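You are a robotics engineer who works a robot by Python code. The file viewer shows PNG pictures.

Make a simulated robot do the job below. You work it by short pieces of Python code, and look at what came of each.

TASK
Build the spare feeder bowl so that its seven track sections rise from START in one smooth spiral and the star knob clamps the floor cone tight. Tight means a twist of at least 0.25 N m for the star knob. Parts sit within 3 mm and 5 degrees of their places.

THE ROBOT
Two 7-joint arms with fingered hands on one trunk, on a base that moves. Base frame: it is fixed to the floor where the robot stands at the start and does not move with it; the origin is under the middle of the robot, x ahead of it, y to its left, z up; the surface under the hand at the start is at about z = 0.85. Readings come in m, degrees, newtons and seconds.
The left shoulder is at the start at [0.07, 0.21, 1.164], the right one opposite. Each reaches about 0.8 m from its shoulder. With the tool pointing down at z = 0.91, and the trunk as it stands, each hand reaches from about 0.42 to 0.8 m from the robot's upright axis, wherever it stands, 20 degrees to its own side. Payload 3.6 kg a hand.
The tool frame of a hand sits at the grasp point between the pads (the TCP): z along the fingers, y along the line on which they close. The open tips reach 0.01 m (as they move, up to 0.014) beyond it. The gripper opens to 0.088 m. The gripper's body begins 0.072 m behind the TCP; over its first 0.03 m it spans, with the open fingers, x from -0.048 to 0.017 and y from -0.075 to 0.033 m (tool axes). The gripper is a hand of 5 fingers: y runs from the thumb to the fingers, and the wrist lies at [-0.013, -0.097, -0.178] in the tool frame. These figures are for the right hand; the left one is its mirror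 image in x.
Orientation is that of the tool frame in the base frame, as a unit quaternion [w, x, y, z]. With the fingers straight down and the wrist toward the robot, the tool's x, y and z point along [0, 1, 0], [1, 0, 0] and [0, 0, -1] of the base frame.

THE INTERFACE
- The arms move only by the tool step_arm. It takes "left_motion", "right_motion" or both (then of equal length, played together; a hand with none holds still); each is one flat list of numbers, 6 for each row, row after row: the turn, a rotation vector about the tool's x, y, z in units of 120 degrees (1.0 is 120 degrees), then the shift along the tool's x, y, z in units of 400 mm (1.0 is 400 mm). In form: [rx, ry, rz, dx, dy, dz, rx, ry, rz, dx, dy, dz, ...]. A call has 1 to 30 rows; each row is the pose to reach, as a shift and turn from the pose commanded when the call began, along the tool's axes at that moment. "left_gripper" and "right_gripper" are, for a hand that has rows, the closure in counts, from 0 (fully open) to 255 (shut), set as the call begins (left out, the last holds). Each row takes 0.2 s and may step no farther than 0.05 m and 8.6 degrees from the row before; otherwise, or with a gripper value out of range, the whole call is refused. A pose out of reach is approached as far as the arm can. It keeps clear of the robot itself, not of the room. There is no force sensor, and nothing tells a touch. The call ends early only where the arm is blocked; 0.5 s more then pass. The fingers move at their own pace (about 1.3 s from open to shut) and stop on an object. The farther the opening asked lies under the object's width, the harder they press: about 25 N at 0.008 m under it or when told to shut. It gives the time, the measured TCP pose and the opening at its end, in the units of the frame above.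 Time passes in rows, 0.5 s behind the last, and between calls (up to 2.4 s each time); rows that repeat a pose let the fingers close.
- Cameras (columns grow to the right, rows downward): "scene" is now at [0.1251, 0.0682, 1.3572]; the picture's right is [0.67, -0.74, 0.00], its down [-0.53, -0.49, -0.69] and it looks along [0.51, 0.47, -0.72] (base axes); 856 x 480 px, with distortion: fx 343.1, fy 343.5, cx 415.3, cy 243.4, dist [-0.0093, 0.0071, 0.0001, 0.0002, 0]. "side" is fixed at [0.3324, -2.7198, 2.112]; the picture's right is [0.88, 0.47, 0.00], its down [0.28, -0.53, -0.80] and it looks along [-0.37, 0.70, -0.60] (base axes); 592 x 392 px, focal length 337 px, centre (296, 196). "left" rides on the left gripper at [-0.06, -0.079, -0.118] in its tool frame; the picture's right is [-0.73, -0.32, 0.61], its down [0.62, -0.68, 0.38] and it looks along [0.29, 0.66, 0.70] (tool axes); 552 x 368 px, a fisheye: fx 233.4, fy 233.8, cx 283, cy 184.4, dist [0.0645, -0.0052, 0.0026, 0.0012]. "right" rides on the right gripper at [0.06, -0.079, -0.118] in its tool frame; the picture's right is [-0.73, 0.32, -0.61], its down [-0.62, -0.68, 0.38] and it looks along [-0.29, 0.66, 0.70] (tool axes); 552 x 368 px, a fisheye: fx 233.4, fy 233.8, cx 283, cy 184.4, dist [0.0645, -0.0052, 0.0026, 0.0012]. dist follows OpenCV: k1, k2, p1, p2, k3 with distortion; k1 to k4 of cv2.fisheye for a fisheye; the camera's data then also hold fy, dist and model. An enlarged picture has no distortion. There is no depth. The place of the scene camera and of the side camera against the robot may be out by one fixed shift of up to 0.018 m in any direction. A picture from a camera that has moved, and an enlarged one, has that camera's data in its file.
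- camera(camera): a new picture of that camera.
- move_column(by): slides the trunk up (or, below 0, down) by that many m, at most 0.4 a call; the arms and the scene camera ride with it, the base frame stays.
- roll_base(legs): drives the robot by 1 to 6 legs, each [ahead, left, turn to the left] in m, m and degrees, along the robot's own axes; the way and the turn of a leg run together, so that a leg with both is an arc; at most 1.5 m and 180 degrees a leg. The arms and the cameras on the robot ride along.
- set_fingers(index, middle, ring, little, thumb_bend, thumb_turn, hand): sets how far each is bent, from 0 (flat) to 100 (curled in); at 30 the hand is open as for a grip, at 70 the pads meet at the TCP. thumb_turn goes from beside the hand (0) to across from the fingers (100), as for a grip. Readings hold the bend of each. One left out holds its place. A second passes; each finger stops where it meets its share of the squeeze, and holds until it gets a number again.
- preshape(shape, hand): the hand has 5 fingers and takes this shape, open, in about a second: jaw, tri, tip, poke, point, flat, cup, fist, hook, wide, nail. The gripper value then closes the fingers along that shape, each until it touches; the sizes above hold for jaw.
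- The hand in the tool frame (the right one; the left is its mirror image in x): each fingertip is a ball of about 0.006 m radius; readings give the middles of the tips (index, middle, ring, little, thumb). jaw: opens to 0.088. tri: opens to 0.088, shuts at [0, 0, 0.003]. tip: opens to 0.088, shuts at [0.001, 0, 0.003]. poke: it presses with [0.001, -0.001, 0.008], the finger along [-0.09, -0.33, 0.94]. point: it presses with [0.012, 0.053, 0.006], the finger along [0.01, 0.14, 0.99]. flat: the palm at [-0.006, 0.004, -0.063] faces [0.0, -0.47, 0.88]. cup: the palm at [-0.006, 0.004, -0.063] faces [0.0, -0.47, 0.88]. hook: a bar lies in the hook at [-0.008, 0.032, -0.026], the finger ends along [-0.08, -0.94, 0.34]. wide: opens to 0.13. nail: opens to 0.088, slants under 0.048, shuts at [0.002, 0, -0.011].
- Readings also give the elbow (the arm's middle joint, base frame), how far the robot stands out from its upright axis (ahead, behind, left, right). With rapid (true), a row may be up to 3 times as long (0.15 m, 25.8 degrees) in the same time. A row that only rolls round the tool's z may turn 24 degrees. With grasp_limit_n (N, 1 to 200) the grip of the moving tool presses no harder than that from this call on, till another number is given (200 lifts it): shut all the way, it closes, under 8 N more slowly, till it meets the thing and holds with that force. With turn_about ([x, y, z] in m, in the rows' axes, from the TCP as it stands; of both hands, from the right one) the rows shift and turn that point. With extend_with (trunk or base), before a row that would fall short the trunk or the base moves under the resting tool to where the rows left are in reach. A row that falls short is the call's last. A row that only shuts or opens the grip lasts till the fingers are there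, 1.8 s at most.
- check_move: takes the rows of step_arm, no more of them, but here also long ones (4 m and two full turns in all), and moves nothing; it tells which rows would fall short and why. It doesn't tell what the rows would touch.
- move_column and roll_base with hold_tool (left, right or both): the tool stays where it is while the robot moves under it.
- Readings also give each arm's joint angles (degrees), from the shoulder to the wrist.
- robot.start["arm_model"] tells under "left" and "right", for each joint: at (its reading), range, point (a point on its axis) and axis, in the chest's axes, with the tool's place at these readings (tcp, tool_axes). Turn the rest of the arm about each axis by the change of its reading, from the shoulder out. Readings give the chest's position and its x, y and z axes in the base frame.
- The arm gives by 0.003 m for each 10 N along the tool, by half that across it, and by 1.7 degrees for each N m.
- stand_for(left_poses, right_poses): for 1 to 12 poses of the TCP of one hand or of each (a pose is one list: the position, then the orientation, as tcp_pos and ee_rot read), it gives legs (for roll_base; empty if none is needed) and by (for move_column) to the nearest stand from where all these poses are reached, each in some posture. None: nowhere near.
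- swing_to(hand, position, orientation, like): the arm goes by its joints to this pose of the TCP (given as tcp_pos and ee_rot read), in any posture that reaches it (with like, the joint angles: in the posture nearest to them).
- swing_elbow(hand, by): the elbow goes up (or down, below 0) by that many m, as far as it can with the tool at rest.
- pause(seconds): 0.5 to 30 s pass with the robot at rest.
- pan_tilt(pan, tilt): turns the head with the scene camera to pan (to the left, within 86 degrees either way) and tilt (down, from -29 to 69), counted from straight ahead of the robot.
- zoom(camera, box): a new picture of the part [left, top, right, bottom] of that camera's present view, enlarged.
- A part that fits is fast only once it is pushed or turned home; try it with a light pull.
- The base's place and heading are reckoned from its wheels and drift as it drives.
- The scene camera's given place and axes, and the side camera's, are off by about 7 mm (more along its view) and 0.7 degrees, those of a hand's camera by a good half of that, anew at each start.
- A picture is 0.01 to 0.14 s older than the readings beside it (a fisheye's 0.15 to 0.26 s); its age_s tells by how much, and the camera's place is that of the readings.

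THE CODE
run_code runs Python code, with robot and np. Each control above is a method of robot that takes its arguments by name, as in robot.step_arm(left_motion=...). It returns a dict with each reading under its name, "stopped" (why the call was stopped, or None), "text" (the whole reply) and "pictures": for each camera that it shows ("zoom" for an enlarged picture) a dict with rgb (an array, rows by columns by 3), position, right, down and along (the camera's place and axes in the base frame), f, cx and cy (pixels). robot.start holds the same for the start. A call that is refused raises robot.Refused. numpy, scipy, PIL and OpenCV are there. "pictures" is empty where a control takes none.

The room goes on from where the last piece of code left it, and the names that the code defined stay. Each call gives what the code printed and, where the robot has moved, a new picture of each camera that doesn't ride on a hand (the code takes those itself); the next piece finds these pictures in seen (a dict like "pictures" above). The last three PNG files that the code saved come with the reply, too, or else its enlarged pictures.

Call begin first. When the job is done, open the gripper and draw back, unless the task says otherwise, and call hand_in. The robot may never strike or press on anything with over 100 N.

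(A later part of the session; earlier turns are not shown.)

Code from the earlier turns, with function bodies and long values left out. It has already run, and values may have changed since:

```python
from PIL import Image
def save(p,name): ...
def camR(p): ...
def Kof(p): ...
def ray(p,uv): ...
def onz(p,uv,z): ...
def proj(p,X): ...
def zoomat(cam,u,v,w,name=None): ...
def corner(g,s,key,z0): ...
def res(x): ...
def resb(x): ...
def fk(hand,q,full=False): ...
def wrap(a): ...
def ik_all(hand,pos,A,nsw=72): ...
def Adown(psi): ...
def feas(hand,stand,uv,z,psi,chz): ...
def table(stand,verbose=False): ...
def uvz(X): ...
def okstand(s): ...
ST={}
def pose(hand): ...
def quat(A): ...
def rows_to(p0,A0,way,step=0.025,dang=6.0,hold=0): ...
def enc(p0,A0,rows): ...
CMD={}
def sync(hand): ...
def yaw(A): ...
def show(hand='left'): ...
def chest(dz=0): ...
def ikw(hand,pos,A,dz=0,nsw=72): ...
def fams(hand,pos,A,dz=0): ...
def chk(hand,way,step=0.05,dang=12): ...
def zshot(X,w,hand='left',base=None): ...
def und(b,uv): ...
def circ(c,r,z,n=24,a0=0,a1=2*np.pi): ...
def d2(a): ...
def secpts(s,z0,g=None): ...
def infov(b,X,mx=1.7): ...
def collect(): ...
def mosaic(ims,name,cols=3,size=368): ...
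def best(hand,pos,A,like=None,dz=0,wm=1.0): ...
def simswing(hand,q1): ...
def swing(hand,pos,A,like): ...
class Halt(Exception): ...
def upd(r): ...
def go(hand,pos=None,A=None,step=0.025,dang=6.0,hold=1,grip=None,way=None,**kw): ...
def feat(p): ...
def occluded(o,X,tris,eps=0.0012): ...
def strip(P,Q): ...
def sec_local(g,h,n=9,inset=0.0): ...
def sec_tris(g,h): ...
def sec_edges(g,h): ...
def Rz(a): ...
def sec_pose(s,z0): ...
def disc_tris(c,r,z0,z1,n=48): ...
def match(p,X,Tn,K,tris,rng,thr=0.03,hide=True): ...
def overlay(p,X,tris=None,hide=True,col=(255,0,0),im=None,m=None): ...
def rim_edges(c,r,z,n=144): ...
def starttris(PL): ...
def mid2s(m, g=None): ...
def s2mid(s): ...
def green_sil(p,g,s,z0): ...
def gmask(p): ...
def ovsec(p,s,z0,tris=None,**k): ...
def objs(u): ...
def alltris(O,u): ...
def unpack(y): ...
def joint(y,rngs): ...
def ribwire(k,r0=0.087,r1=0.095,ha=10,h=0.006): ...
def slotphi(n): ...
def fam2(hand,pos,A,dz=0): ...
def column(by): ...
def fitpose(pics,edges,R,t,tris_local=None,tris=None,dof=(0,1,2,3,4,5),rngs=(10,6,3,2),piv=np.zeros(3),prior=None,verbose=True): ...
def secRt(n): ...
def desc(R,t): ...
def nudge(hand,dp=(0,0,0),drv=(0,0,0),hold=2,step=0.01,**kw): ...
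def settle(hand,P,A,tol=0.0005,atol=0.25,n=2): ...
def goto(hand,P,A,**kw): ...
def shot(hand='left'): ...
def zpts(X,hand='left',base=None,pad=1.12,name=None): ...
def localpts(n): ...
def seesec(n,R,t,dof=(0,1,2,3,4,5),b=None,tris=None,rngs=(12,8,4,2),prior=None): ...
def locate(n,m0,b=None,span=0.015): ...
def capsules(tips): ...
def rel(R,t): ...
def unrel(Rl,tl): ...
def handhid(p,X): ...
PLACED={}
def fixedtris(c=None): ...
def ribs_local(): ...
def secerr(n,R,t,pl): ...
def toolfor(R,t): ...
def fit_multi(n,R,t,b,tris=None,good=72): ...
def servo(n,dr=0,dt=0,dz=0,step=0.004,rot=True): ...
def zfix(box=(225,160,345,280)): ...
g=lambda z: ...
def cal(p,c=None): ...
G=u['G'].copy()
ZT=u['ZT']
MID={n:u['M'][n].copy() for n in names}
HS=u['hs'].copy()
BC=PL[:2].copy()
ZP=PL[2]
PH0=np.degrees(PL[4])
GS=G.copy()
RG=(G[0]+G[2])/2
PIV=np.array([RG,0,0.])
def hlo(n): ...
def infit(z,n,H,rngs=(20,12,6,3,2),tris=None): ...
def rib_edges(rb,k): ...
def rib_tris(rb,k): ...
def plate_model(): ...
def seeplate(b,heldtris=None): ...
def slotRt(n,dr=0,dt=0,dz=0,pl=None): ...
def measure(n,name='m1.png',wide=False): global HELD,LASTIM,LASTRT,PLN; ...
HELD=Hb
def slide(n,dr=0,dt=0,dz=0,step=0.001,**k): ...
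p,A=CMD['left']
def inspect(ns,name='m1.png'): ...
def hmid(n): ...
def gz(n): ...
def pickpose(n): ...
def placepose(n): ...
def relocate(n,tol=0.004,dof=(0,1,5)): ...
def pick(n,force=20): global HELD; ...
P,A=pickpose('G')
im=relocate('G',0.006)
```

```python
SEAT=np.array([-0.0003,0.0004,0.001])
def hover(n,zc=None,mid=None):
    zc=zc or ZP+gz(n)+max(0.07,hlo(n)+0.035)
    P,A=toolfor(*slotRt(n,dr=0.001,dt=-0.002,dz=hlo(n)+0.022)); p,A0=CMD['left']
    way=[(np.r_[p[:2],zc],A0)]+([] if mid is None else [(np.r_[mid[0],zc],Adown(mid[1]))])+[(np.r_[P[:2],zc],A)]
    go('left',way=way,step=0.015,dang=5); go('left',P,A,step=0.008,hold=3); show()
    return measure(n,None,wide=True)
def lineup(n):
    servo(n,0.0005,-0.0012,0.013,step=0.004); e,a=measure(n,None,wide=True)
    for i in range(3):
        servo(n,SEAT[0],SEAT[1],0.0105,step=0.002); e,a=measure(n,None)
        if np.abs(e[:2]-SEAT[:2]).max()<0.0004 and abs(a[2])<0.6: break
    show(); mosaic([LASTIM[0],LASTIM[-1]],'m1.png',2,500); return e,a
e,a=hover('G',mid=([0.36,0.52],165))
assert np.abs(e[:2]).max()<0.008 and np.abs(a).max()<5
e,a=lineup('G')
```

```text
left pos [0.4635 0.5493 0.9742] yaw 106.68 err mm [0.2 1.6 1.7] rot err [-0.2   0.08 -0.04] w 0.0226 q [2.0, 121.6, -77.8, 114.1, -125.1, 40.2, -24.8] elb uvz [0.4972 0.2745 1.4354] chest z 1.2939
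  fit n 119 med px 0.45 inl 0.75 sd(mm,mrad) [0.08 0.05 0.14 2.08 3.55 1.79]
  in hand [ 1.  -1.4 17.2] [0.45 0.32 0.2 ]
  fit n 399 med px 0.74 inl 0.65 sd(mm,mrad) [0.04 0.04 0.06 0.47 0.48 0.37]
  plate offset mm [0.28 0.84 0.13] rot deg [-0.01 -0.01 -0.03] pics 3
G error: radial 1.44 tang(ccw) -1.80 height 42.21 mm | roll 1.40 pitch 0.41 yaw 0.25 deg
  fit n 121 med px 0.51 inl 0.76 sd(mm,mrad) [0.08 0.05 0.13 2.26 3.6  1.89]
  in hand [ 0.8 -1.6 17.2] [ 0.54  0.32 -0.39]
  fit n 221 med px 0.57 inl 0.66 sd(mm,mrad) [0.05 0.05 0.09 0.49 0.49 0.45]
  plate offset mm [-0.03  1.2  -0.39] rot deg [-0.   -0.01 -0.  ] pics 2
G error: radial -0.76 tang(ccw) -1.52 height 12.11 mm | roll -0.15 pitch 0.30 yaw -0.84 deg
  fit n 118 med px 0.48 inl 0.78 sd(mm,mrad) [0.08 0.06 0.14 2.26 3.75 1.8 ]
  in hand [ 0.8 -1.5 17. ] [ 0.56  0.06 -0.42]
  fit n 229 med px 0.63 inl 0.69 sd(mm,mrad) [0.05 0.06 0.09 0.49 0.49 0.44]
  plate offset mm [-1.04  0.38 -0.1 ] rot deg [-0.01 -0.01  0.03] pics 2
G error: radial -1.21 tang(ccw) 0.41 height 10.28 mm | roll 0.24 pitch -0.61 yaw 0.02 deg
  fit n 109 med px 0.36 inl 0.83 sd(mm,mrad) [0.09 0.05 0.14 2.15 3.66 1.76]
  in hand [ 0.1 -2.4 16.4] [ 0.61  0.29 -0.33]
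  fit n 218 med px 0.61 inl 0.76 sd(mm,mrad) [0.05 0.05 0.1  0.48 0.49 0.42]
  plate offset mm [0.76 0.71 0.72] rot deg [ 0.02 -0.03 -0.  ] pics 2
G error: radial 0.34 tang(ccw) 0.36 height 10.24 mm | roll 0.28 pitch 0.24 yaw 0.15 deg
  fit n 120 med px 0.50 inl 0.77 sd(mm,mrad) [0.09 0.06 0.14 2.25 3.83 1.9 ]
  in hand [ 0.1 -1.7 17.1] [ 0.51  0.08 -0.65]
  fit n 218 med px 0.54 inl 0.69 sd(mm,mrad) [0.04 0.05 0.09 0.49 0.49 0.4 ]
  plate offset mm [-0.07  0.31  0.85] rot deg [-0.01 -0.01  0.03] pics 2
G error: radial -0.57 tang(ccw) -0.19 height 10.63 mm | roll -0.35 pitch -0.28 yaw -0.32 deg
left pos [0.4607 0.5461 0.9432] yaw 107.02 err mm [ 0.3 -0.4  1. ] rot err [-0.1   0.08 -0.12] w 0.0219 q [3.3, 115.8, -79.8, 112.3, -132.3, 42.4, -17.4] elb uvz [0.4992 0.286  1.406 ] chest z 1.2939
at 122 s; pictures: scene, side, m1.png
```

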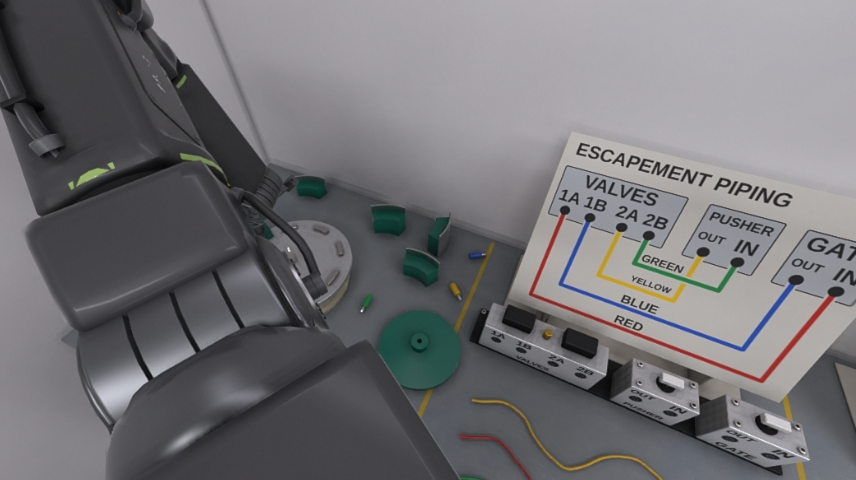

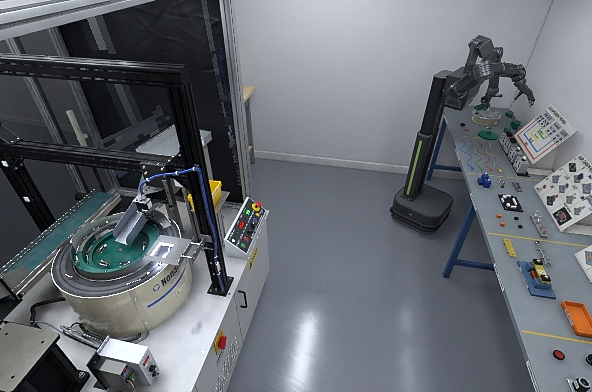

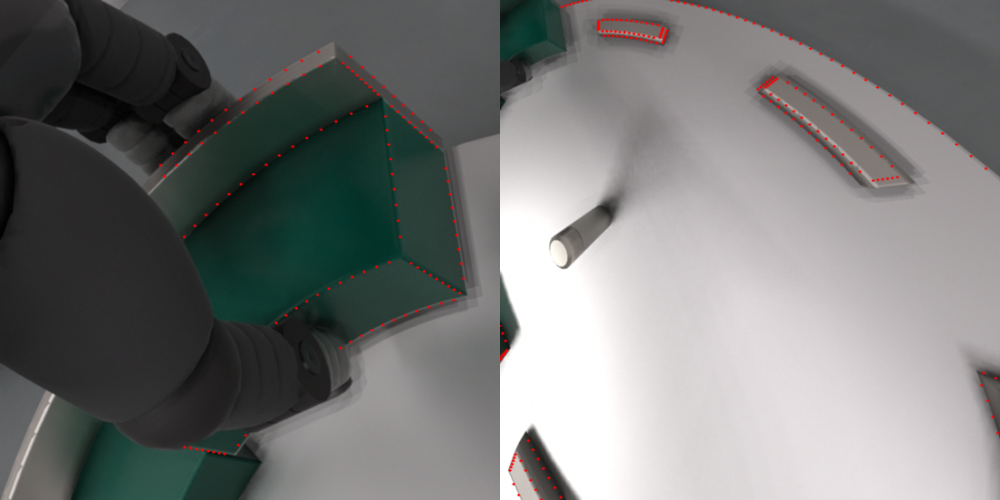

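```python
slide('G',dr=0.0002,dt=0.0005,dz=-0.0065,step=0.0013); show(); e,a=measure('G',None,wide=True); im0=LASTIM[0]
if e[2]<0.0052 and np.abs(a[:2]).max()<3:
    slide('G',dz=-(e[2]-0.001)-0.002,step=0.0012); show(); e,a=measure('G',None,wide=True)
mosaic([im0,LASTIM[0]],'m1.png',2,500)
```

```text
left pos [0.4599 0.5462 0.937 ] yaw 107.02 err mm [-0.  -0.4  1.3] rot err [-0.22  0.06 -0.12] w 0.0219 q [3.3, 114.7, -80.0, 111.5, -132.9, 42.5, -17.0] elb uvz [0.5016 0.2868 1.3978] chest z 1.2939
  fit n 119 med px 0.42 inl 0.78 sd(mm,mrad) [0.08 0.06 0.14 2.2  3.78 1.82]
  in hand [ 0.  -1.9 16.7] [ 0.58 -0.21 -0.42]
  fit n 201 med px 0.71 inl 0.74 sd(mm,mrad) [0.05 0.07 0.15 0.49 0.49 0.45]
  plate offset mm [-0.62  0.81 -0.36] rot deg [-0.01 -0.01  0.  ] pics 2
G error: radial -1.15 tang(ccw) 0.12 height 5.98 mm | roll -0.25 pitch -0.44 yaw -0.06 deg
at 124 s; pictures: scene, side, m1.png
```

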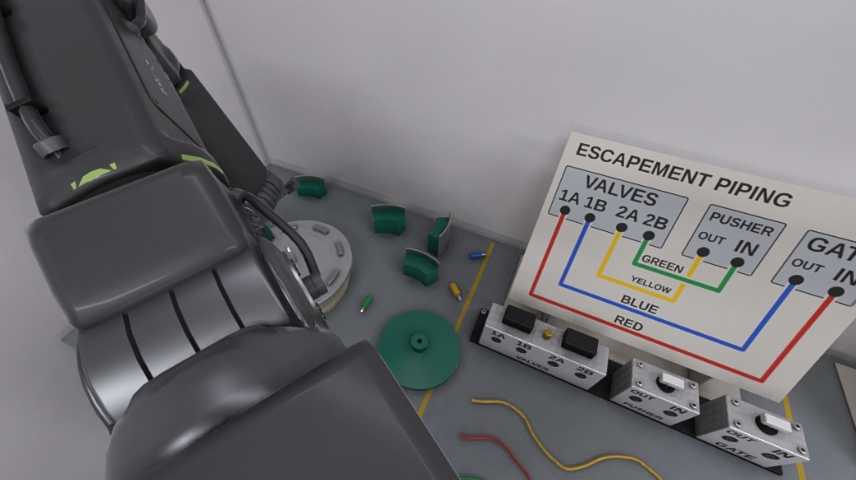

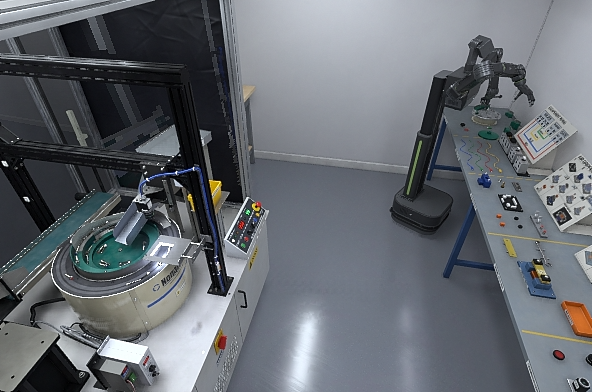

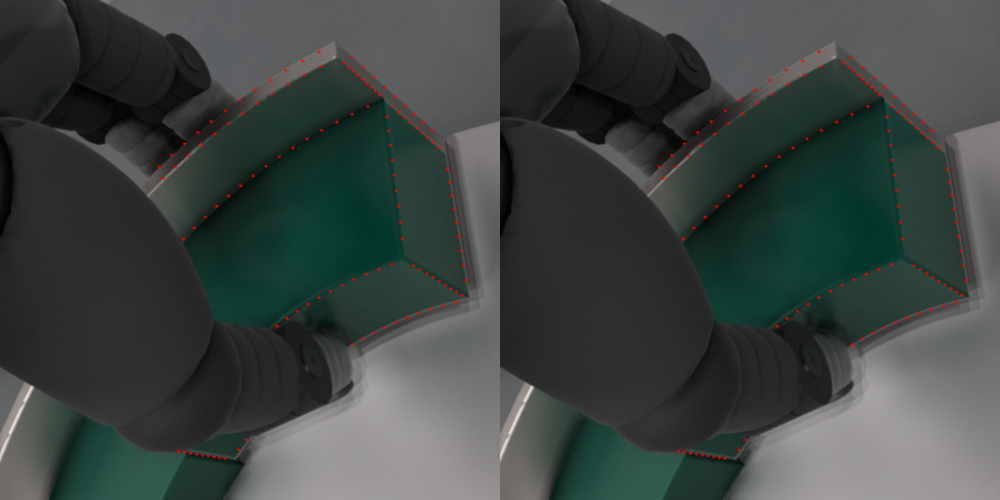

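```python
slide('G',dz=-0.003,step=0.001); show(); e,a=measure('G',None,wide=True); im0=LASTIM[0]
if e[2]<0.0045 and np.abs(a[:2]).max()<3:
    slide('G',dz=-0.004,step=0.001); show(); e,a=measure('G',None,wide=True)
mosaic([im0,LASTIM[0]],'m1.png',2,500)
```

```text
left pos [0.4604 0.5462 0.9346] yaw 107.02 err mm [ 0.5 -0.4  1.9] rot err [-0.22  0.06 -0.12] w 0.0219 q [3.3, 114.3, -80.2, 111.4, -133.3, 42.5, -16.7] elb uvz [0.5018 0.2891 1.3954] chest z 1.2939
  fit n 118 med px 0.44 inl 0.80 sd(mm,mrad) [0.08 0.06 0.14 2.33 3.89 1.84]
  in hand [-0.1 -1.9 16.9] [ 0.41 -0.05  0.93]
  fit n 217 med px 0.61 inl 0.78 sd(mm,mrad) [0.05 0.06 0.11 0.48 0.49 0.42]
  plate offset mm [0.7  0.05 0.46] rot deg [ 0.01 -0.02 -0.01] pics 2
G error: radial -0.12 tang(ccw) 0.62 height 2.50 mm | roll -0.41 pitch -0.26 yaw 1.30 deg
left pos [0.4595 0.5466 0.9315] yaw 107.02 err mm [-0.4  0.   2.8] rot err [-0.1   0.08 -0.12] w 0.022 q [3.2, 113.8, -80.0, 111.0, -133.3, 42.7, -16.7] elb uvz [0.5039 0.29   1.3893] chest z 1.2939
  fit n 119 med px 0.39 inl 0.81 sd(mm,mrad) [0.08 0.06 0.14 2.51 3.87 1.92]
  in hand [ 0.3 -1.7 16.8] [ 1.16 -0.32  0.18]
  fit n 204 med px 0.51 inl 0.72 sd(mm,mrad) [0.06 0.07 0.14 0.49 0.49 0.44]
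  plate offset mm [-0.41  0.42 -0.31] rot deg [ 0.   -0.01 -0.01] pics 2
G error: radial 0.05 tang(ccw) 0.78 height 0.27 mm | roll 0.31 pitch -0.66 yaw 0.56 deg
at 126 s; pictures: scene, side, m1.png
```

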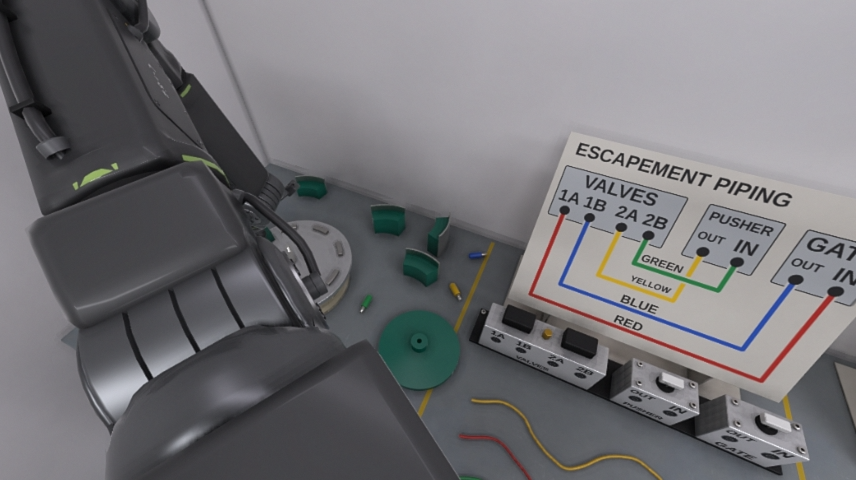

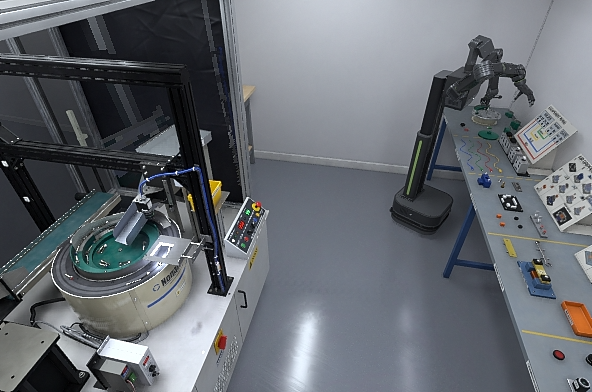

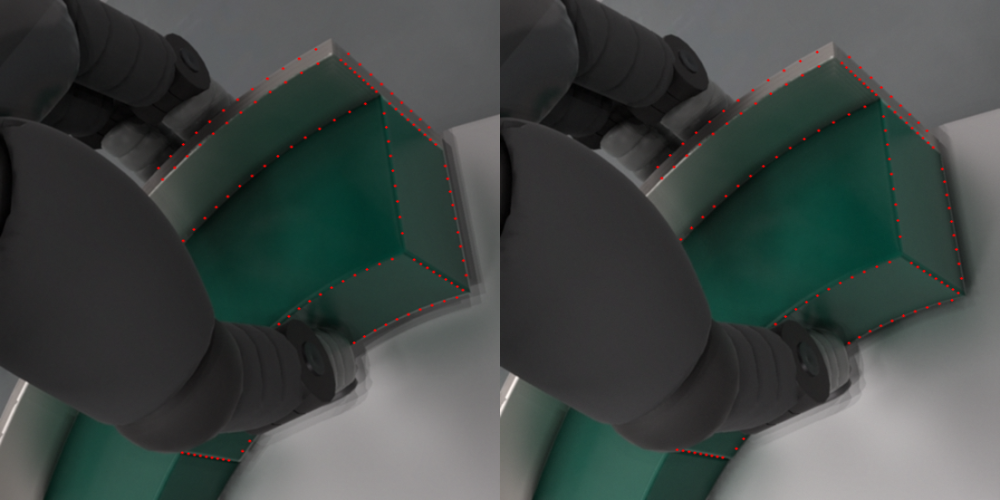

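```python
def release(n,push=0.0015):
    slide(n,dz=-push); show(); slide(n,dz=push+0.001); go('left',grip=100,hold=5)
    p,A=CMD['left']; go('left',p+[0,0,0.03],step=0.006); go('left',p+[0,0,0.08]+A@[0.02,-0.02,0],step=0.015,hold=3); show()
    PLACED[n]=True; return inspect([n])
b=release('G')
for dz in(-0.1,-0.15,-0.2):
    print(dz,'pick',fam2('left',*pickpose('C'),dz)); print(dz,'above',fam2('left',pickpose('C')[0]+[0,0,0.13],pickpose('C')[1],dz)); print(dz,'place',fam2('left',*placepose('C'),dz)); print(dz,'hover',fam2('left',placepose('C')[0]+[0,0,0.07],placepose('C')[1],dz))
```

```text
left pos [0.4594 0.5467 0.9313] yaw 107.14 err mm [-0.5  0.1  4.1] rot err [ 0.11  0.22 -0.  ] w 0.0221 q [3.2, 113.6, -79.9, 110.7, -133.2, 42.8, -16.9] elb uvz [0.5067 0.2882 1.3907] chest z 1.2959
left pos [0.4457 0.5223 1.0109] yaw 107.14 err mm [-1.   0.7  1.7] rot err [-0.23  0.17 -0.01] w 0.0539 q [4.3, 129.7, -80.3, 124.5, -129.6, 40.9, -18.7] elb uvz [0.4804 0.26   1.4673] chest z 1.2951
  fit n 307 med px 0.48 inl 0.77 sd(mm,mrad) [0.04 0.03 0.08 0.48 0.48 0.43]
  plate offset mm [-0.09 -0.34  0.84] rot deg [ 0.01 -0.02 -0.01] pics 3
  fit n 187 med px 0.28 inl 0.99 sd(mm,mrad) [0.1  0.09 0.19 3.81 2.78 2.05]
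G error: radial -0.06 tang(ccw) 0.83 height 0.81 mm | roll 0.19 pitch -1.19 yaw 1.20 deg
-0.1 pick [(11, [-55, 101, -23, 45, -152, -24, -61]), (16, [62, 92, -110, 45, 148, -25, -30]), (33, [-31, 94, -28, 45, -11, 23, 139]), (25, [-41, 96, -23, 45, 1, 23, 133])]
-0.1 above [(27, [-32, 120, -61, 56, -133, -35, -64]), (42, [45, 105, -72, 56, 120, -38, -10]), (31, [-6, 113, -59, 56, -1, 29, 141]), (33, [-9, 114, -58, 56, 4, 29, 138])]
-0.1 place [(10, [-18, 137, -73, 118, -19, -22, -161]), (17, [41, 130, -91, 118, 43, -35, 105]), (17, [41, 130, -91, 118, -137, 35, -75]), (9, [-24, 138, -72, 118, 152, 24, 32])]
-0.1 hover [(10, [83, 137, -90, 120, 58, -65, 67]), (10, [83, 137, -90, 120, -122, 65, -113])]
-0.15 pick [(25, [-41, 110, -46, 52, -137, -28, -67]), (42, [72, 98, -104, 52, 122, -32, -14]), (33, [-10, 102, -52, 52, -5, 24, 139]), (42, [-22, 105, -48, 52, 12, 24, 129])]
-0.15 above [(23, [-26, 124, -65, 56, -140, -38, -58]), (38, [34, 109, -60, 56, 123, -43, -11]), (29, [-4, 118, -60, 56, -1, 34, 143]), (28, [-7, 119, -60, 56, 4, 34, 141])]
-0.15 place [(3, [-11, 144, -77, 119, -22, -15, -160]), (11, [65, 136, -90, 119, 58, -51, 78]), (11, [65, 136, -90, 119, -122, 51, -102]), (3, [-11, 144, -77, 119, 158, 15, 20])]
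-0.15 hover [(9, [80, 138, -80, 119, 65, -70, 63]), (9, [80, 138, -80, 119, -115, 70, -117])]
-0.2 pick [(30, [-35, 117, -57, 55, -132, -32, -67]), (45, [56, 102, -83, 55, 118, -36, -10]), (32, [-6, 109, -57, 55, -2, 26, 140]), (36, [-13, 111, -56, 55, 9, 27, 134])]
-0.2 above [(19, [-24, 128, -69, 54, -142, -44, -53]), (34, [25, 113, -52, 54, 129, -47, -12]), (25, [-3, 122, -59, 54, -4, 40, 147]), (24, [-5, 123, -60, 54, 0, 40, 144])]
-0.2 place [(10, [84, 137, -85, 120, 62, -69, 64]), (10, [84, 137, -85, 120, -118, 69, -116])]
-0.2 hover [(8, [74, 139, -70, 117, 74, -72, 60]), (8, [74, 139, -70, 117, -106, 72, -120])]
at 134 s; pictures: scene, side, m1.png
```

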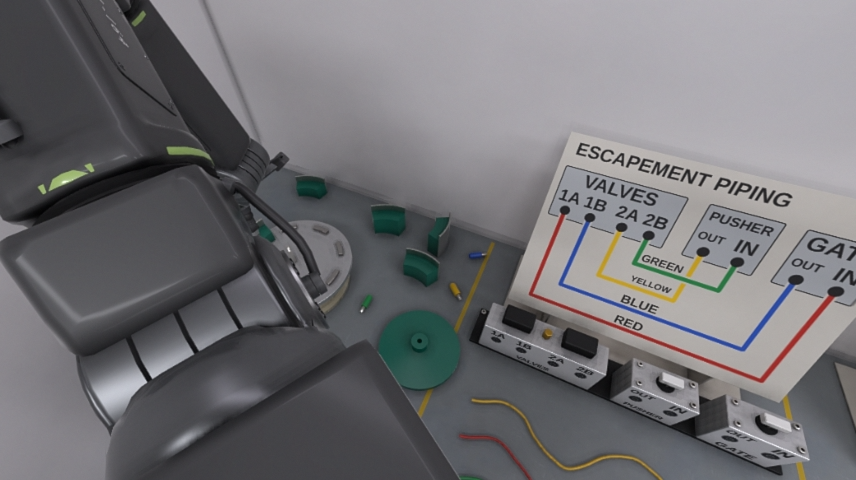

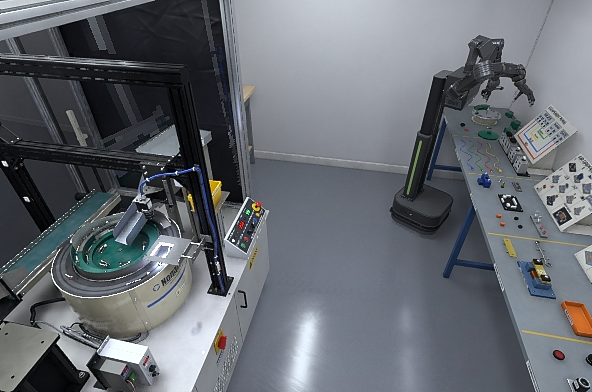

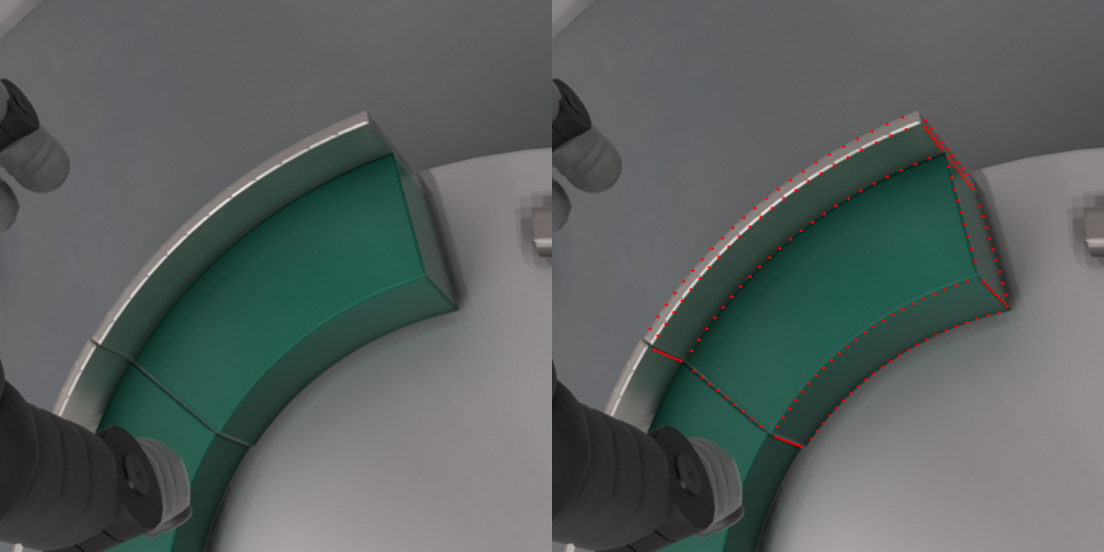

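```python
p,A=CMD['left']; go('left',[0.50,0.60,1.10],Adown(107),step=0.02); show()
r=column(-0.07); show(); show('right')
P=np.array([0.59,0.59,1.04]); A=Adown(40)
print(fam2('left',P,A))
q=best('left',P,A,like=[0,120,-75,90,0,0,140],wm=0.3); print(q); simswing('left',q[0])
for nm,(PP,AA) in dict(pick=pickpose('C'),place=placepose('C')).items(): print(nm,fam2('left',PP,AA))
```

```text
left pos [0.4992 0.5997 1.1016] yaw 106.68 err mm [-0.8 -0.3  1.6] rot err [-0.1  -0.13 -0.32] w 0.0539 q [-0.9, 138.1, -73.2, 105.7, -87.5, 32.7, -62.7] elb uvz [0.4806 0.2264 1.5045] chest z 1.2951
left pos [0.4994 0.5999 1.0324] yaw 106.68 err mm [0. 0. 0.] rot err [0. 0. 0.] w 0.0539 q [-1.1, 138.1, -73.2, 105.6, -87.4, 32.5, -62.7] elb uvz [0.4804 0.2255 1.4335] chest z 1.224
right pos [ 0.633  -0.2434  1.2151] yaw -13.07 err mm [0. 0. 0.] rot err [0. 0. 0.] w 0.0878 q [144.7, 36.8, -116.3, 121.8, 94.3, -69.7, 80.9] elb uvz [ 0.2081 -0.5504  1.4303] chest z 1.224
[(12, [5, 135, -76, 98, -150, -7, -60]), (20, [87, 127, -90, 98, 74, -53, 30]), (20, [87, 127, -90, 98, -106, 53, -150]), (13, [8, 134, -76, 98, 10, 6, 138])]
(array([  7.9616, 134.4287, -76.3251,  97.9062,  10.4609,   6.4506, 137.8432]), np.float64(12.571326126667032), array([0.4612, 0.2522, 1.4175]))
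tcp range [0.649  0.3959 1.0305] [0.7342 0.4324 1.0412] elbow [0.4602 0.2245 1.418 ] [0.4819 0.2522 1.4339]
pick [(37, [-22, 78, 0, 39, 115, -31, -21]), (34, [50, 86, -106, 39, -13, 24, 138]), (1, [81, 85, -146, 39, 2, 23, 130])]
place [(14, [-25, 133, -70, 116, -20, -26, -157]), (21, [30, 126, -90, 116, 32, -31, 122]), (21, [43, 126, -95, 116, -143, 35, -70]), (12, [-35, 135, -68, 116, 151, 29, 38])]
at 138 s; pictures: scene, side
```

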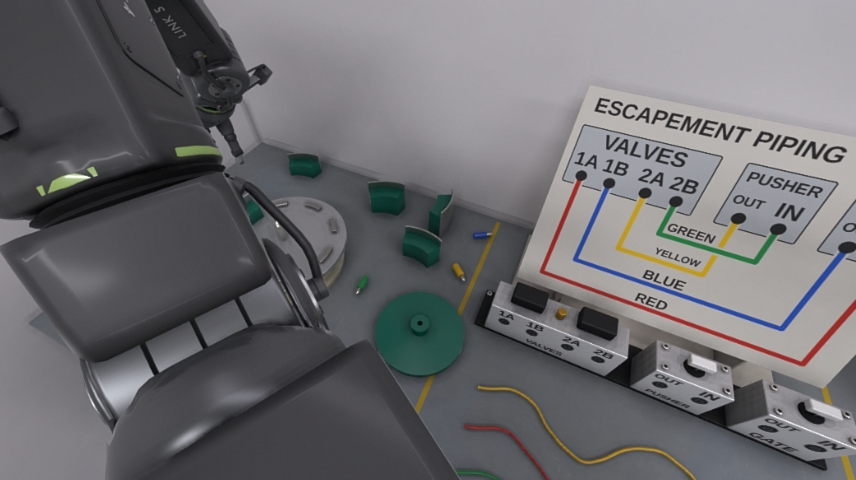

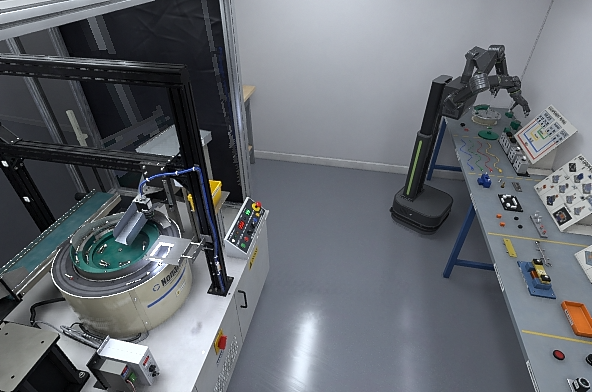

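```python
P,A=pickpose('C'); P2,A2=placepose('C')
r=chk('left',[(np.r_[P[:2],1.0],A),(P,A),(np.r_[P[:2],1.0],A),(np.r_[P2[:2],1.0],A2),(P2,A2)],step=0.04,dang=8)
```

```text
left hand would fall short: row 10, 11, 12, 13, 14, 15, 16, 17, 18 (row 10: joint 7 at its end (1 is at the shoulder); short by 0.017 m and 7.0 degrees; another posture of the arm reaches the last pose; with extend_with the robot looks for a place from which the rows are in reach)
left fingertips at the last pose, as now bent (base frame): [[0.554, 0.562, 0.933], [0.542, 0.569, 0.934], [0.512, 0.542, 0.984], [0.503, 0.546, 0.989], [0.518, 0.508, 0.935]]
at 138 s; pictures: scene, side
```

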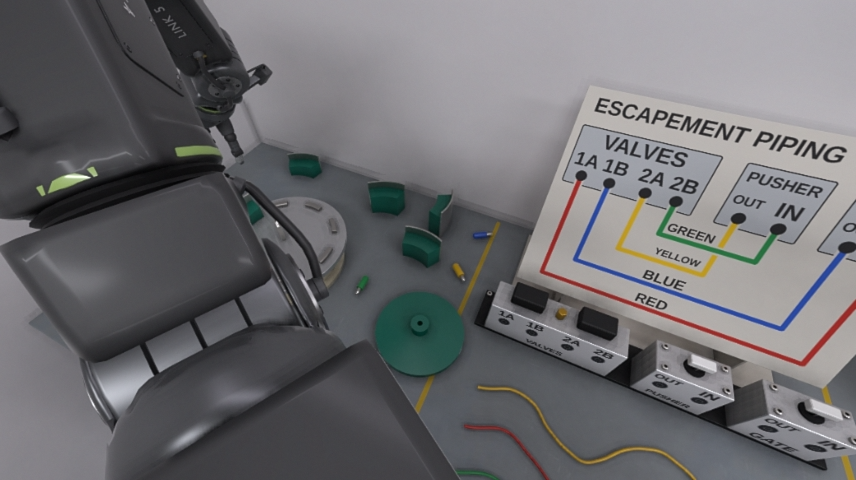

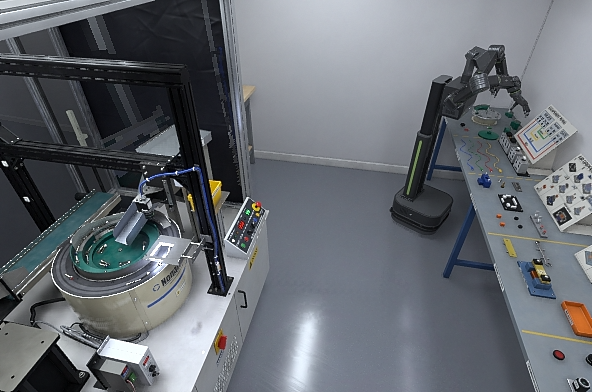

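```python
P=np.array([0.59,0.59,1.05]); A=Adown(40)
q=best('left',P,A,like=[55,128,-88,98,75,-30,50],wm=0.3); print(q); simswing('left',q[0])
r=swing('left',P,A,q[0])
P,A=pickpose('C'); P2,A2=placepose('C')
r=chk('left',[(np.r_[P[:2],1.0],A),(P,A),(np.r_[P[:2],1.0],A),(np.r_[P2[:2],1.0],A2),(P2,A2)],step=0.03,dang=8)
```

```text
(array([ 56.439 , 128.828 , -81.7916,  97.9154,  88.1231, -35.8799,  33.3906]), np.float64(18.171961934238254), array([0.3666, 0.3271, 1.3218]))
tcp range [0.649  0.3808 1.0277] [0.7897 0.4609 1.1172] elbow [0.3658 0.2245 1.3217] [0.4819 0.3272 1.4339]
left pos [0.5899 0.5899 1.0482] yaw 40.31 err mm [-0.1 -0.1 -1.8] rot err [-0.26 -0.01  0.31] w 0.0539 q [54.7, 129.3, -81.4, 98.5, 88.4, -34.9, 34.5] elb uvz [0.3647 0.3242 1.3249] chest z 1.2236
every row is in reach
left fingertips at the last pose, as now bent (base frame): [[0.554, 0.562, 0.934], [0.542, 0.569, 0.935], [0.511, 0.542, 0.984], [0.502, 0.546, 0.99], [0.517, 0.508, 0.935]]
at 141 s; pictures: scene, side
```

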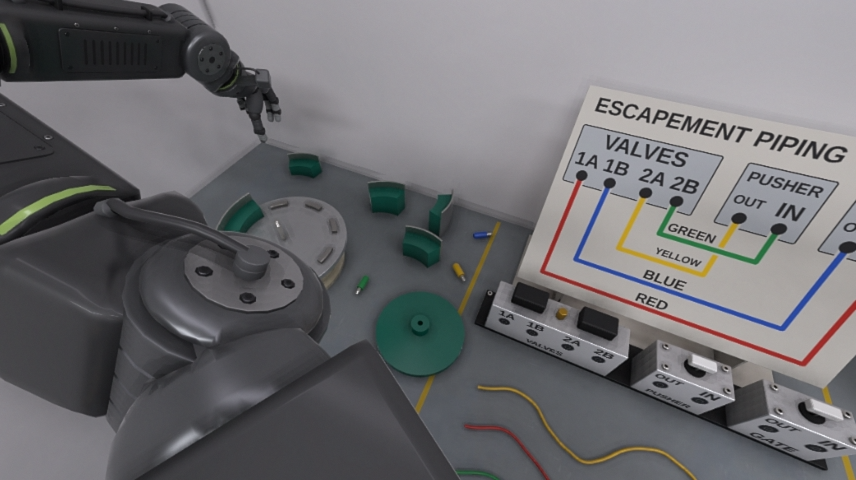

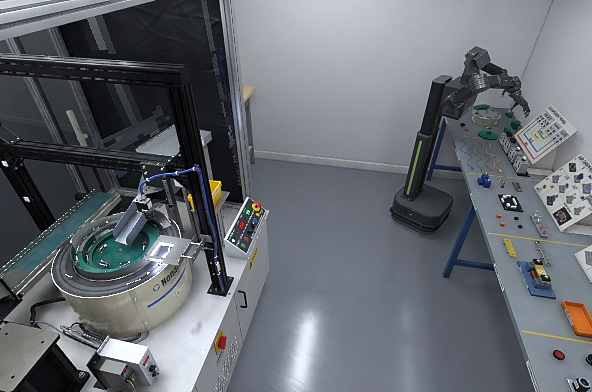

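```python
P,A=pickpose('C'); go('left',np.r_[P[:2]-0.01*d2(30),0.98],A,step=0.02,hold=2,grip=120); show(); im=relocate('C',0.006)
b=shot(); X=onz(cal(b),[(300,150)],ZT)
pick('C')
```

```text
left pos [0.6674 0.6647 0.9816] yaw 30.41 err mm [1.  0.4 1.6] rot err [-0.06 -0.1  -0.11] w 0.0455 q [67.7, 104.5, -92.4, 59.9, 111.7, -35.3, -6.5] elb uvz [0.4723 0.3204 1.2415] chest z 1.2232
C mid [0.6759 0.6694 0.8431] phi 29.79 pitch 0.00 roll 0.00 shift mm [0.8 0.1 0. ] matched 145
C mid [0.6745 0.6695 0.8431] phi 29.89 pitch 0.00 roll 0.00 shift mm [-1.4  0.1  0. ] matched 145
left pos [0.6752 0.6706 0.8693] yaw 30.00 err mm [0.7 1.1 3. ] rot err [0.47 0.13 0.11] w 0.0461 q [63.3, 88.2, -118.3, 41.8, 164.4, -22.7, -40.9] elb uvz [0.5328 0.2882 1.1907] chest z 1.2212
C mid [0.6758 0.6706 0.8431] phi 29.18 pitch 0.00 roll 0.00 shift mm [1.3 1.1 0. ] matched 101
width 0.0239 [-0.0076  0.0187  0.0035  0.0085  0.018   0.0035 -0.0005 -0.0209  0.0021]
  fit n 123 med px 0.36 inl 0.78 sd(mm,mrad) [0.08 0.06 0.15 1.97 2.64 2.08]
  in hand [-0.5 -0.1 24.6] [-0.65 -0.68  0.15]
left pos [0.6744 0.6686 0.927 ] yaw 29.84 err mm [-0.1 -0.9  0.7] rot err [-0.04  0.16 -0.05] w 0.0237 q [66.8, 97.8, -102.8, 52.1, 127.6, -28.5, -17.4] elb uvz [0.4994 0.3083 1.2185] chest z 1.2206
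at 155 s; pictures: scene, side, m1.png
```

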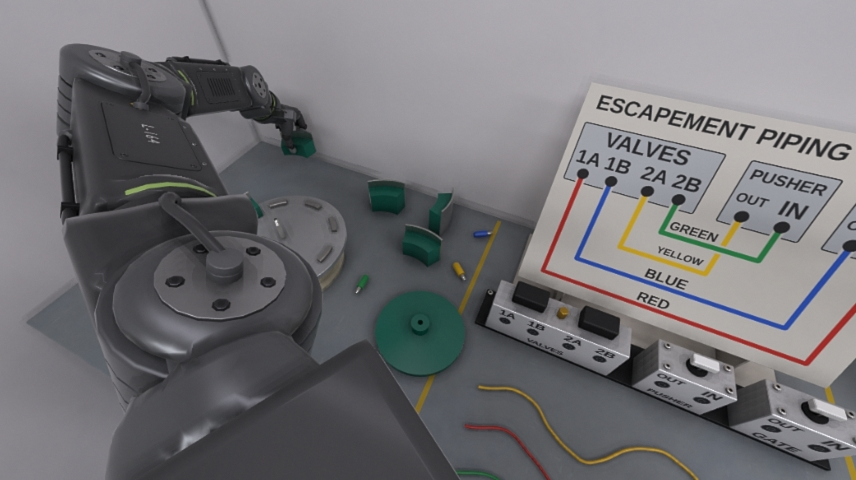

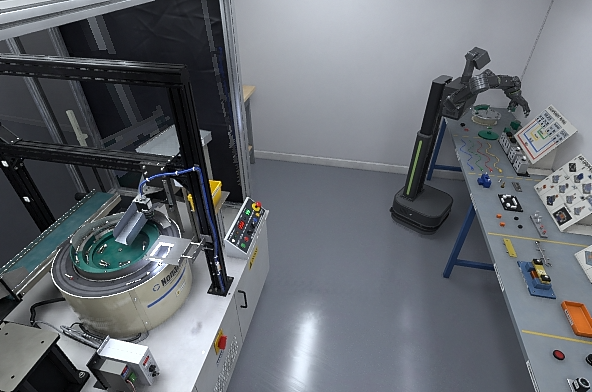

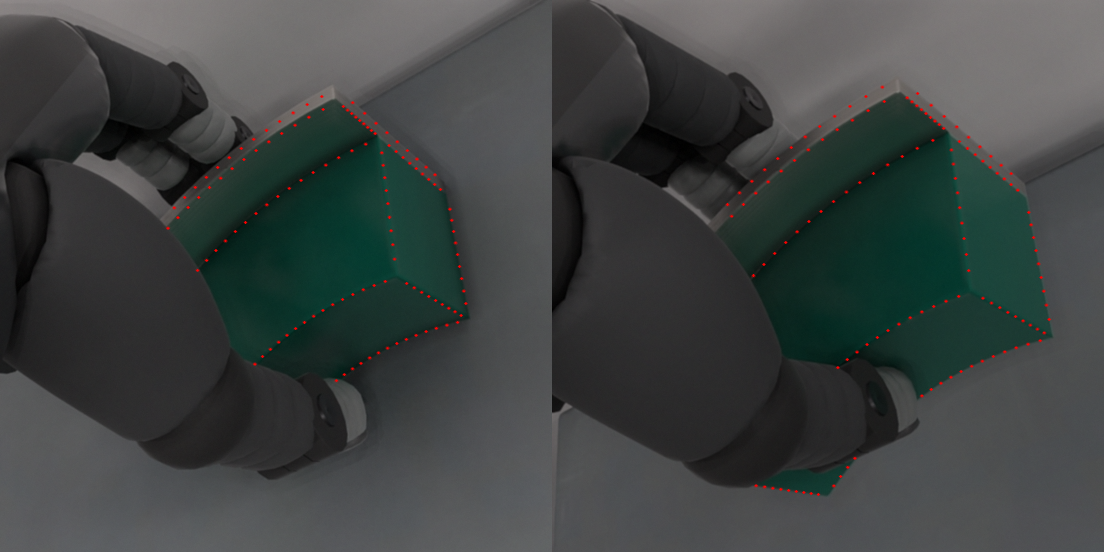

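```python
p,A=CMD['left']; go('left',p+[-0.02,-0.01,0.015],step=0.012)
r=column(0.07); show()
SEAT=np.array([-0.0002,0.0005,0.0007])
e,a=hover('C')
assert np.abs(e[:2]).max()<0.008 and np.abs(a).max()<5
e,a=lineup('C')
```

```text
left pos [0.6554 0.6599 1.0109] yaw 29.74 err mm [0. 0. 0.] rot err [0. 0. 0.] w 0.0233 q [65.7, 104.2, -99.4, 61.6, 119.3, -27.8, -10.3] elb uvz [0.4688 0.3195 1.3059] chest z 1.2902
left pos [0.5331 0.5375 0.9876] yaw 61.63 err mm [-1.7 -0.3  0.6] rot err [0.07 0.1  0.11] w 0.0233 q [56.8, 124.9, -102.4, 114.7, 38.6, -40.8, 101.4] elb uvz [0.3767 0.331  1.3721] chest z 1.2913
  fit n 122 med px 0.46 inl 0.77 sd(mm,mrad) [0.08 0.06 0.15 1.8  2.74 1.95]
  in hand [-0.1 -0.6 24.2] [-0.65 -0.55 -0.53]
  fit n 481 med px 0.39 inl 0.76 sd(mm,mrad) [0.03 0.03 0.05 0.47 0.47 0.36]
  plate offset mm [-0.68  1.21  0.04] rot deg [ 0.01 -0.02 -0.05] pics 3
C error: radial -1.34 tang(ccw) -1.29 height 48.67 mm | roll 0.14 pitch 0.14 yaw -0.52 deg
  fit n 121 med px 0.42 inl 0.80 sd(mm,mrad) [0.08 0.06 0.14 1.87 2.54 1.94]
  in hand [-0.  -0.5 24.3] [-0.59 -0.65 -0.48]
  fit n 262 med px 0.53 inl 0.76 sd(mm,mrad) [0.04 0.04 0.06 0.49 0.48 0.43]
  plate offset mm [-0.15  1.51 -0.31] rot deg [-0.01  0.    0.03] pics 2
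C error: radial -0.28 tang(ccw) -2.04 height 11.98 mm | roll 0.05 pitch -0.38 yaw -0.19 deg
  fit n 119 med px 0.40 inl 0.80 sd(mm,mrad) [0.07 0.06 0.14 1.87 2.42 1.9 ]
  in hand [ 0.1 -0.4 24.4] [-0.55 -0.76 -0.62]
  fit n 260 med px 0.56 inl 0.80 sd(mm,mrad) [0.04 0.05 0.06 0.49 0.48 0.44]
  plate offset mm [-0.08 -0.51  0.8 ] rot deg [-0.01 -0.    0.  ] pics 2
C error: radial 0.36 tang(ccw) 0.77 height 11.23 mm | roll -0.22 pitch 0.26 yaw -0.19 deg
  fit n 113 med px 0.31 inl 0.84 sd(mm,mrad) [0.07 0.06 0.15 1.88 2.38 1.91]
  in hand [ 0.1 -0.6 24.4] [-0.65 -0.85 -1.47]
  fit n 262 med px 0.51 inl 0.81 sd(mm,mrad) [0.03 0.05 0.06 0.49 0.47 0.41]
  plate offset mm [-0.02  0.41  0.23] rot deg [-0.    0.   -0.01] pics 2
C error: radial -0.40 tang(ccw) 1.15 height 10.01 mm | roll 0.05 pitch -0.32 yaw -0.54 deg
  fit n 120 med px 0.45 inl 0.77 sd(mm,mrad) [0.08 0.06 0.15 1.87 2.5  1.93]
  in hand [ 0.1 -0.5 24.3] [-0.65 -0.86 -1.64]
  fit n 263 med px 0.56 inl 0.78 sd(mm,mrad) [0.03 0.05 0.06 0.49 0.47 0.42]
  plate offset mm [ 0.04  1.04 -0.82] rot deg [-0.   -0.   -0.02] pics 2
C error: radial -0.10 tang(ccw) 0.70 height 11.06 mm | roll 0.26 pitch 0.20 yaw -0.25 deg
left pos [0.5329 0.5394 0.9492] yaw 63.05 err mm [-1.2 -0.8 -0.4] rot err [0.08 0.3  0.1 ] w 0.0235 q [60.0, 120.0, -109.3, 110.9, 33.1, -40.7, 107.7] elb uvz [0.3973 0.3354 1.3506] chest z 1.2913
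at 166 s; pictures: scene, side, m1.png
```

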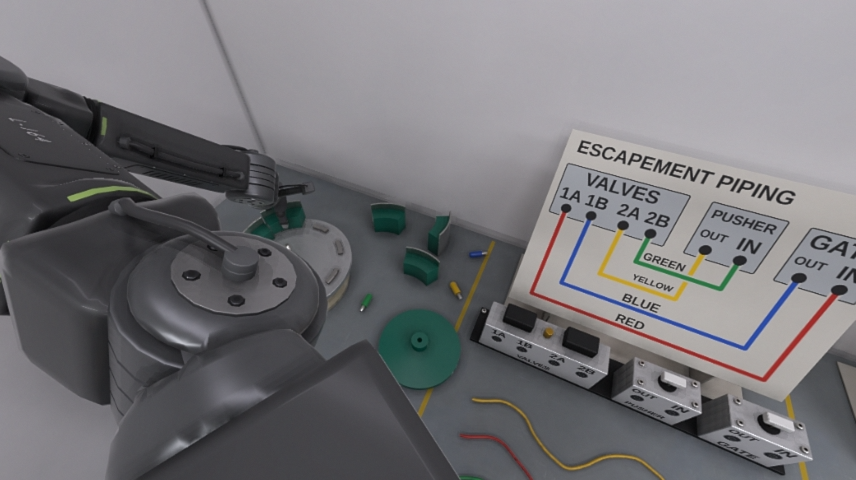

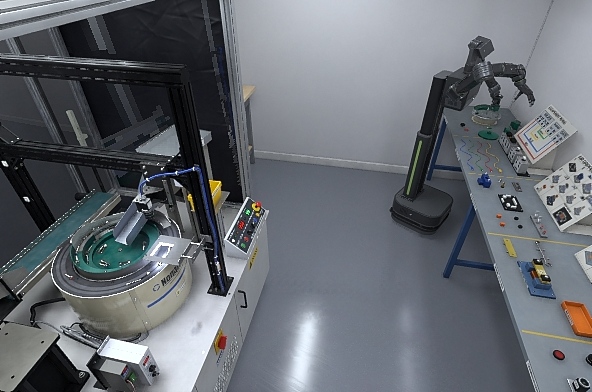

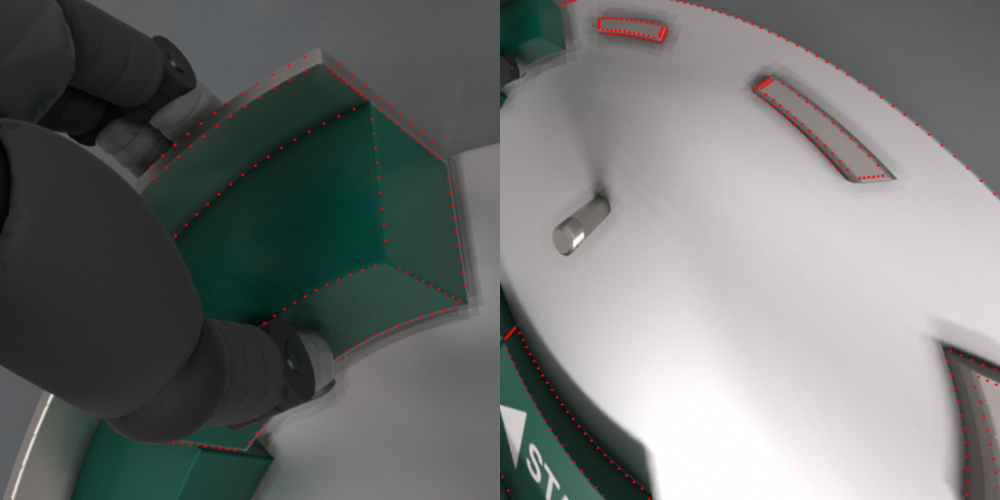

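```python
def lower(n,e):
    for i in range(6):
        h0=e[2]; d=min(0.004,h0+0.0012); slide(n,dz=-d,step=0.001); e,a=measure(n,None,wide=True); show()
        if np.abs(a[:2]).max()>3 or (e[2]>0.0022 and h0-e[2]<0.35*d): print('not sinking freely'); break
        if e[2]<0.0014 and d<0.004: break
    Image.fromarray(LASTIM[0]).save('z1.png'); return e,a
e,a=lower('C',e)
```

```text
fit n 124 med px 0.45 inl 0.80 sd(mm,mrad) [0.07 0.06 0.14 1.87 2.47 1.96]
  in hand [-0.1 -0.6 24.1] [-0.42 -0.8   0.25]
  fit n 248 med px 0.52 inl 0.78 sd(mm,mrad) [0.04 0.06 0.06 0.49 0.48 0.44]
  plate offset mm [0.2  1.3  0.09] rot deg [-0.   -0.01 -0.01] pics 2
C error: radial -0.20 tang(ccw) 0.09 height 7.11 mm | roll 0.51 pitch 0.25 yaw 1.64 deg
left pos [0.5334 0.5395 0.946 ] yaw 63.05 err mm [-0.7 -0.7  0.4] rot err [0.08 0.3  0.1 ] w 0.0239 q [60.3, 119.4, -110.2, 110.4, 32.3, -40.5, 108.5] elb uvz [0.3959 0.3345 1.3432] chest z 1.2913
  fit n 117 med px 0.50 inl 0.79 sd(mm,mrad) [0.08 0.06 0.15 1.97 2.63 2.04]
  in hand [-0.  -0.8 24.1] [-0.44 -0.9  -0.36]
  fit n 243 med px 0.61 inl 0.78 sd(mm,mrad) [0.04 0.05 0.06 0.49 0.48 0.45]
  plate offset mm [1.01 0.22 0.26] rot deg [-0.01 -0.   -0.02] pics 2
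C error: radial -1.15 tang(ccw) 0.79 height 3.31 mm | roll 0.49 pitch 0.16 yaw 1.03 deg
left pos [0.5333 0.538  0.9423] yaw 63.05 err mm [-0.8 -2.2  0.7] rot err [0.08 0.3  0.1 ] w 0.0239 q [60.7, 118.9, -111.0, 110.1, 31.5, -40.4, 109.4] elb uvz [0.3988 0.3362 1.343 ] chest z 1.2913
  fit n 115 med px 0.53 inl 0.79 sd(mm,mrad) [0.07 0.06 0.15 1.98 2.61 1.98]
  in hand [ 0.  -0.9 23.9] [-0.54 -1.17 -0.51]
  fit n 218 med px 0.40 inl 0.80 sd(mm,mrad) [0.04 0.06 0.06 0.49 0.48 0.45]
  plate offset mm [0.61 0.26 0.66] rot deg [-0.01 -0.   -0.  ] pics 2
C error: radial -0.32 tang(ccw) 0.90 height 0.06 mm | roll 0.31 pitch -0.26 yaw 0.86 deg
left pos [0.5332 0.5389 0.9393] yaw 63.05 err mm [-0.9 -1.3  1.7] rot err [0.16 0.16 0.1 ] w 0.024 q [61.0, 118.3, -111.8, 109.5, 30.9, -40.3, 110.0] elb uvz [0.4031 0.3372 1.3393] chest z 1.2899
  fit n 117 med px 0.55 inl 0.79 sd(mm,mrad) [0.07 0.06 0.15 1.99 2.56 1.96]
  in hand [ 0.  -0.9 23.8] [-0.61 -1.29 -0.52]
  fit n 218 med px 0.44 inl 0.79 sd(mm,mrad) [0.04 0.06 0.06 0.49 0.48 0.45]
  plate offset mm [0.72 0.33 0.32] rot deg [-0.01 -0.01 -0.  ] pics 2
C error: radial -0.38 tang(ccw) 1.07 height 0.30 mm | roll 0.30 pitch -0.60 yaw 0.99 deg
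left pos [0.5331 0.5389 0.9391] yaw 63.18 err mm [-1.  -1.3  2.8] rot err [0.38 0.1  0.24] w 0.024 q [61.0, 118.2, -111.8, 109.4, 30.8, -40.3, 110.1] elb uvz [0.4053 0.3374 1.3397] chest z 1.2899
at 172 s; pictures: scene, side, z1.png
```

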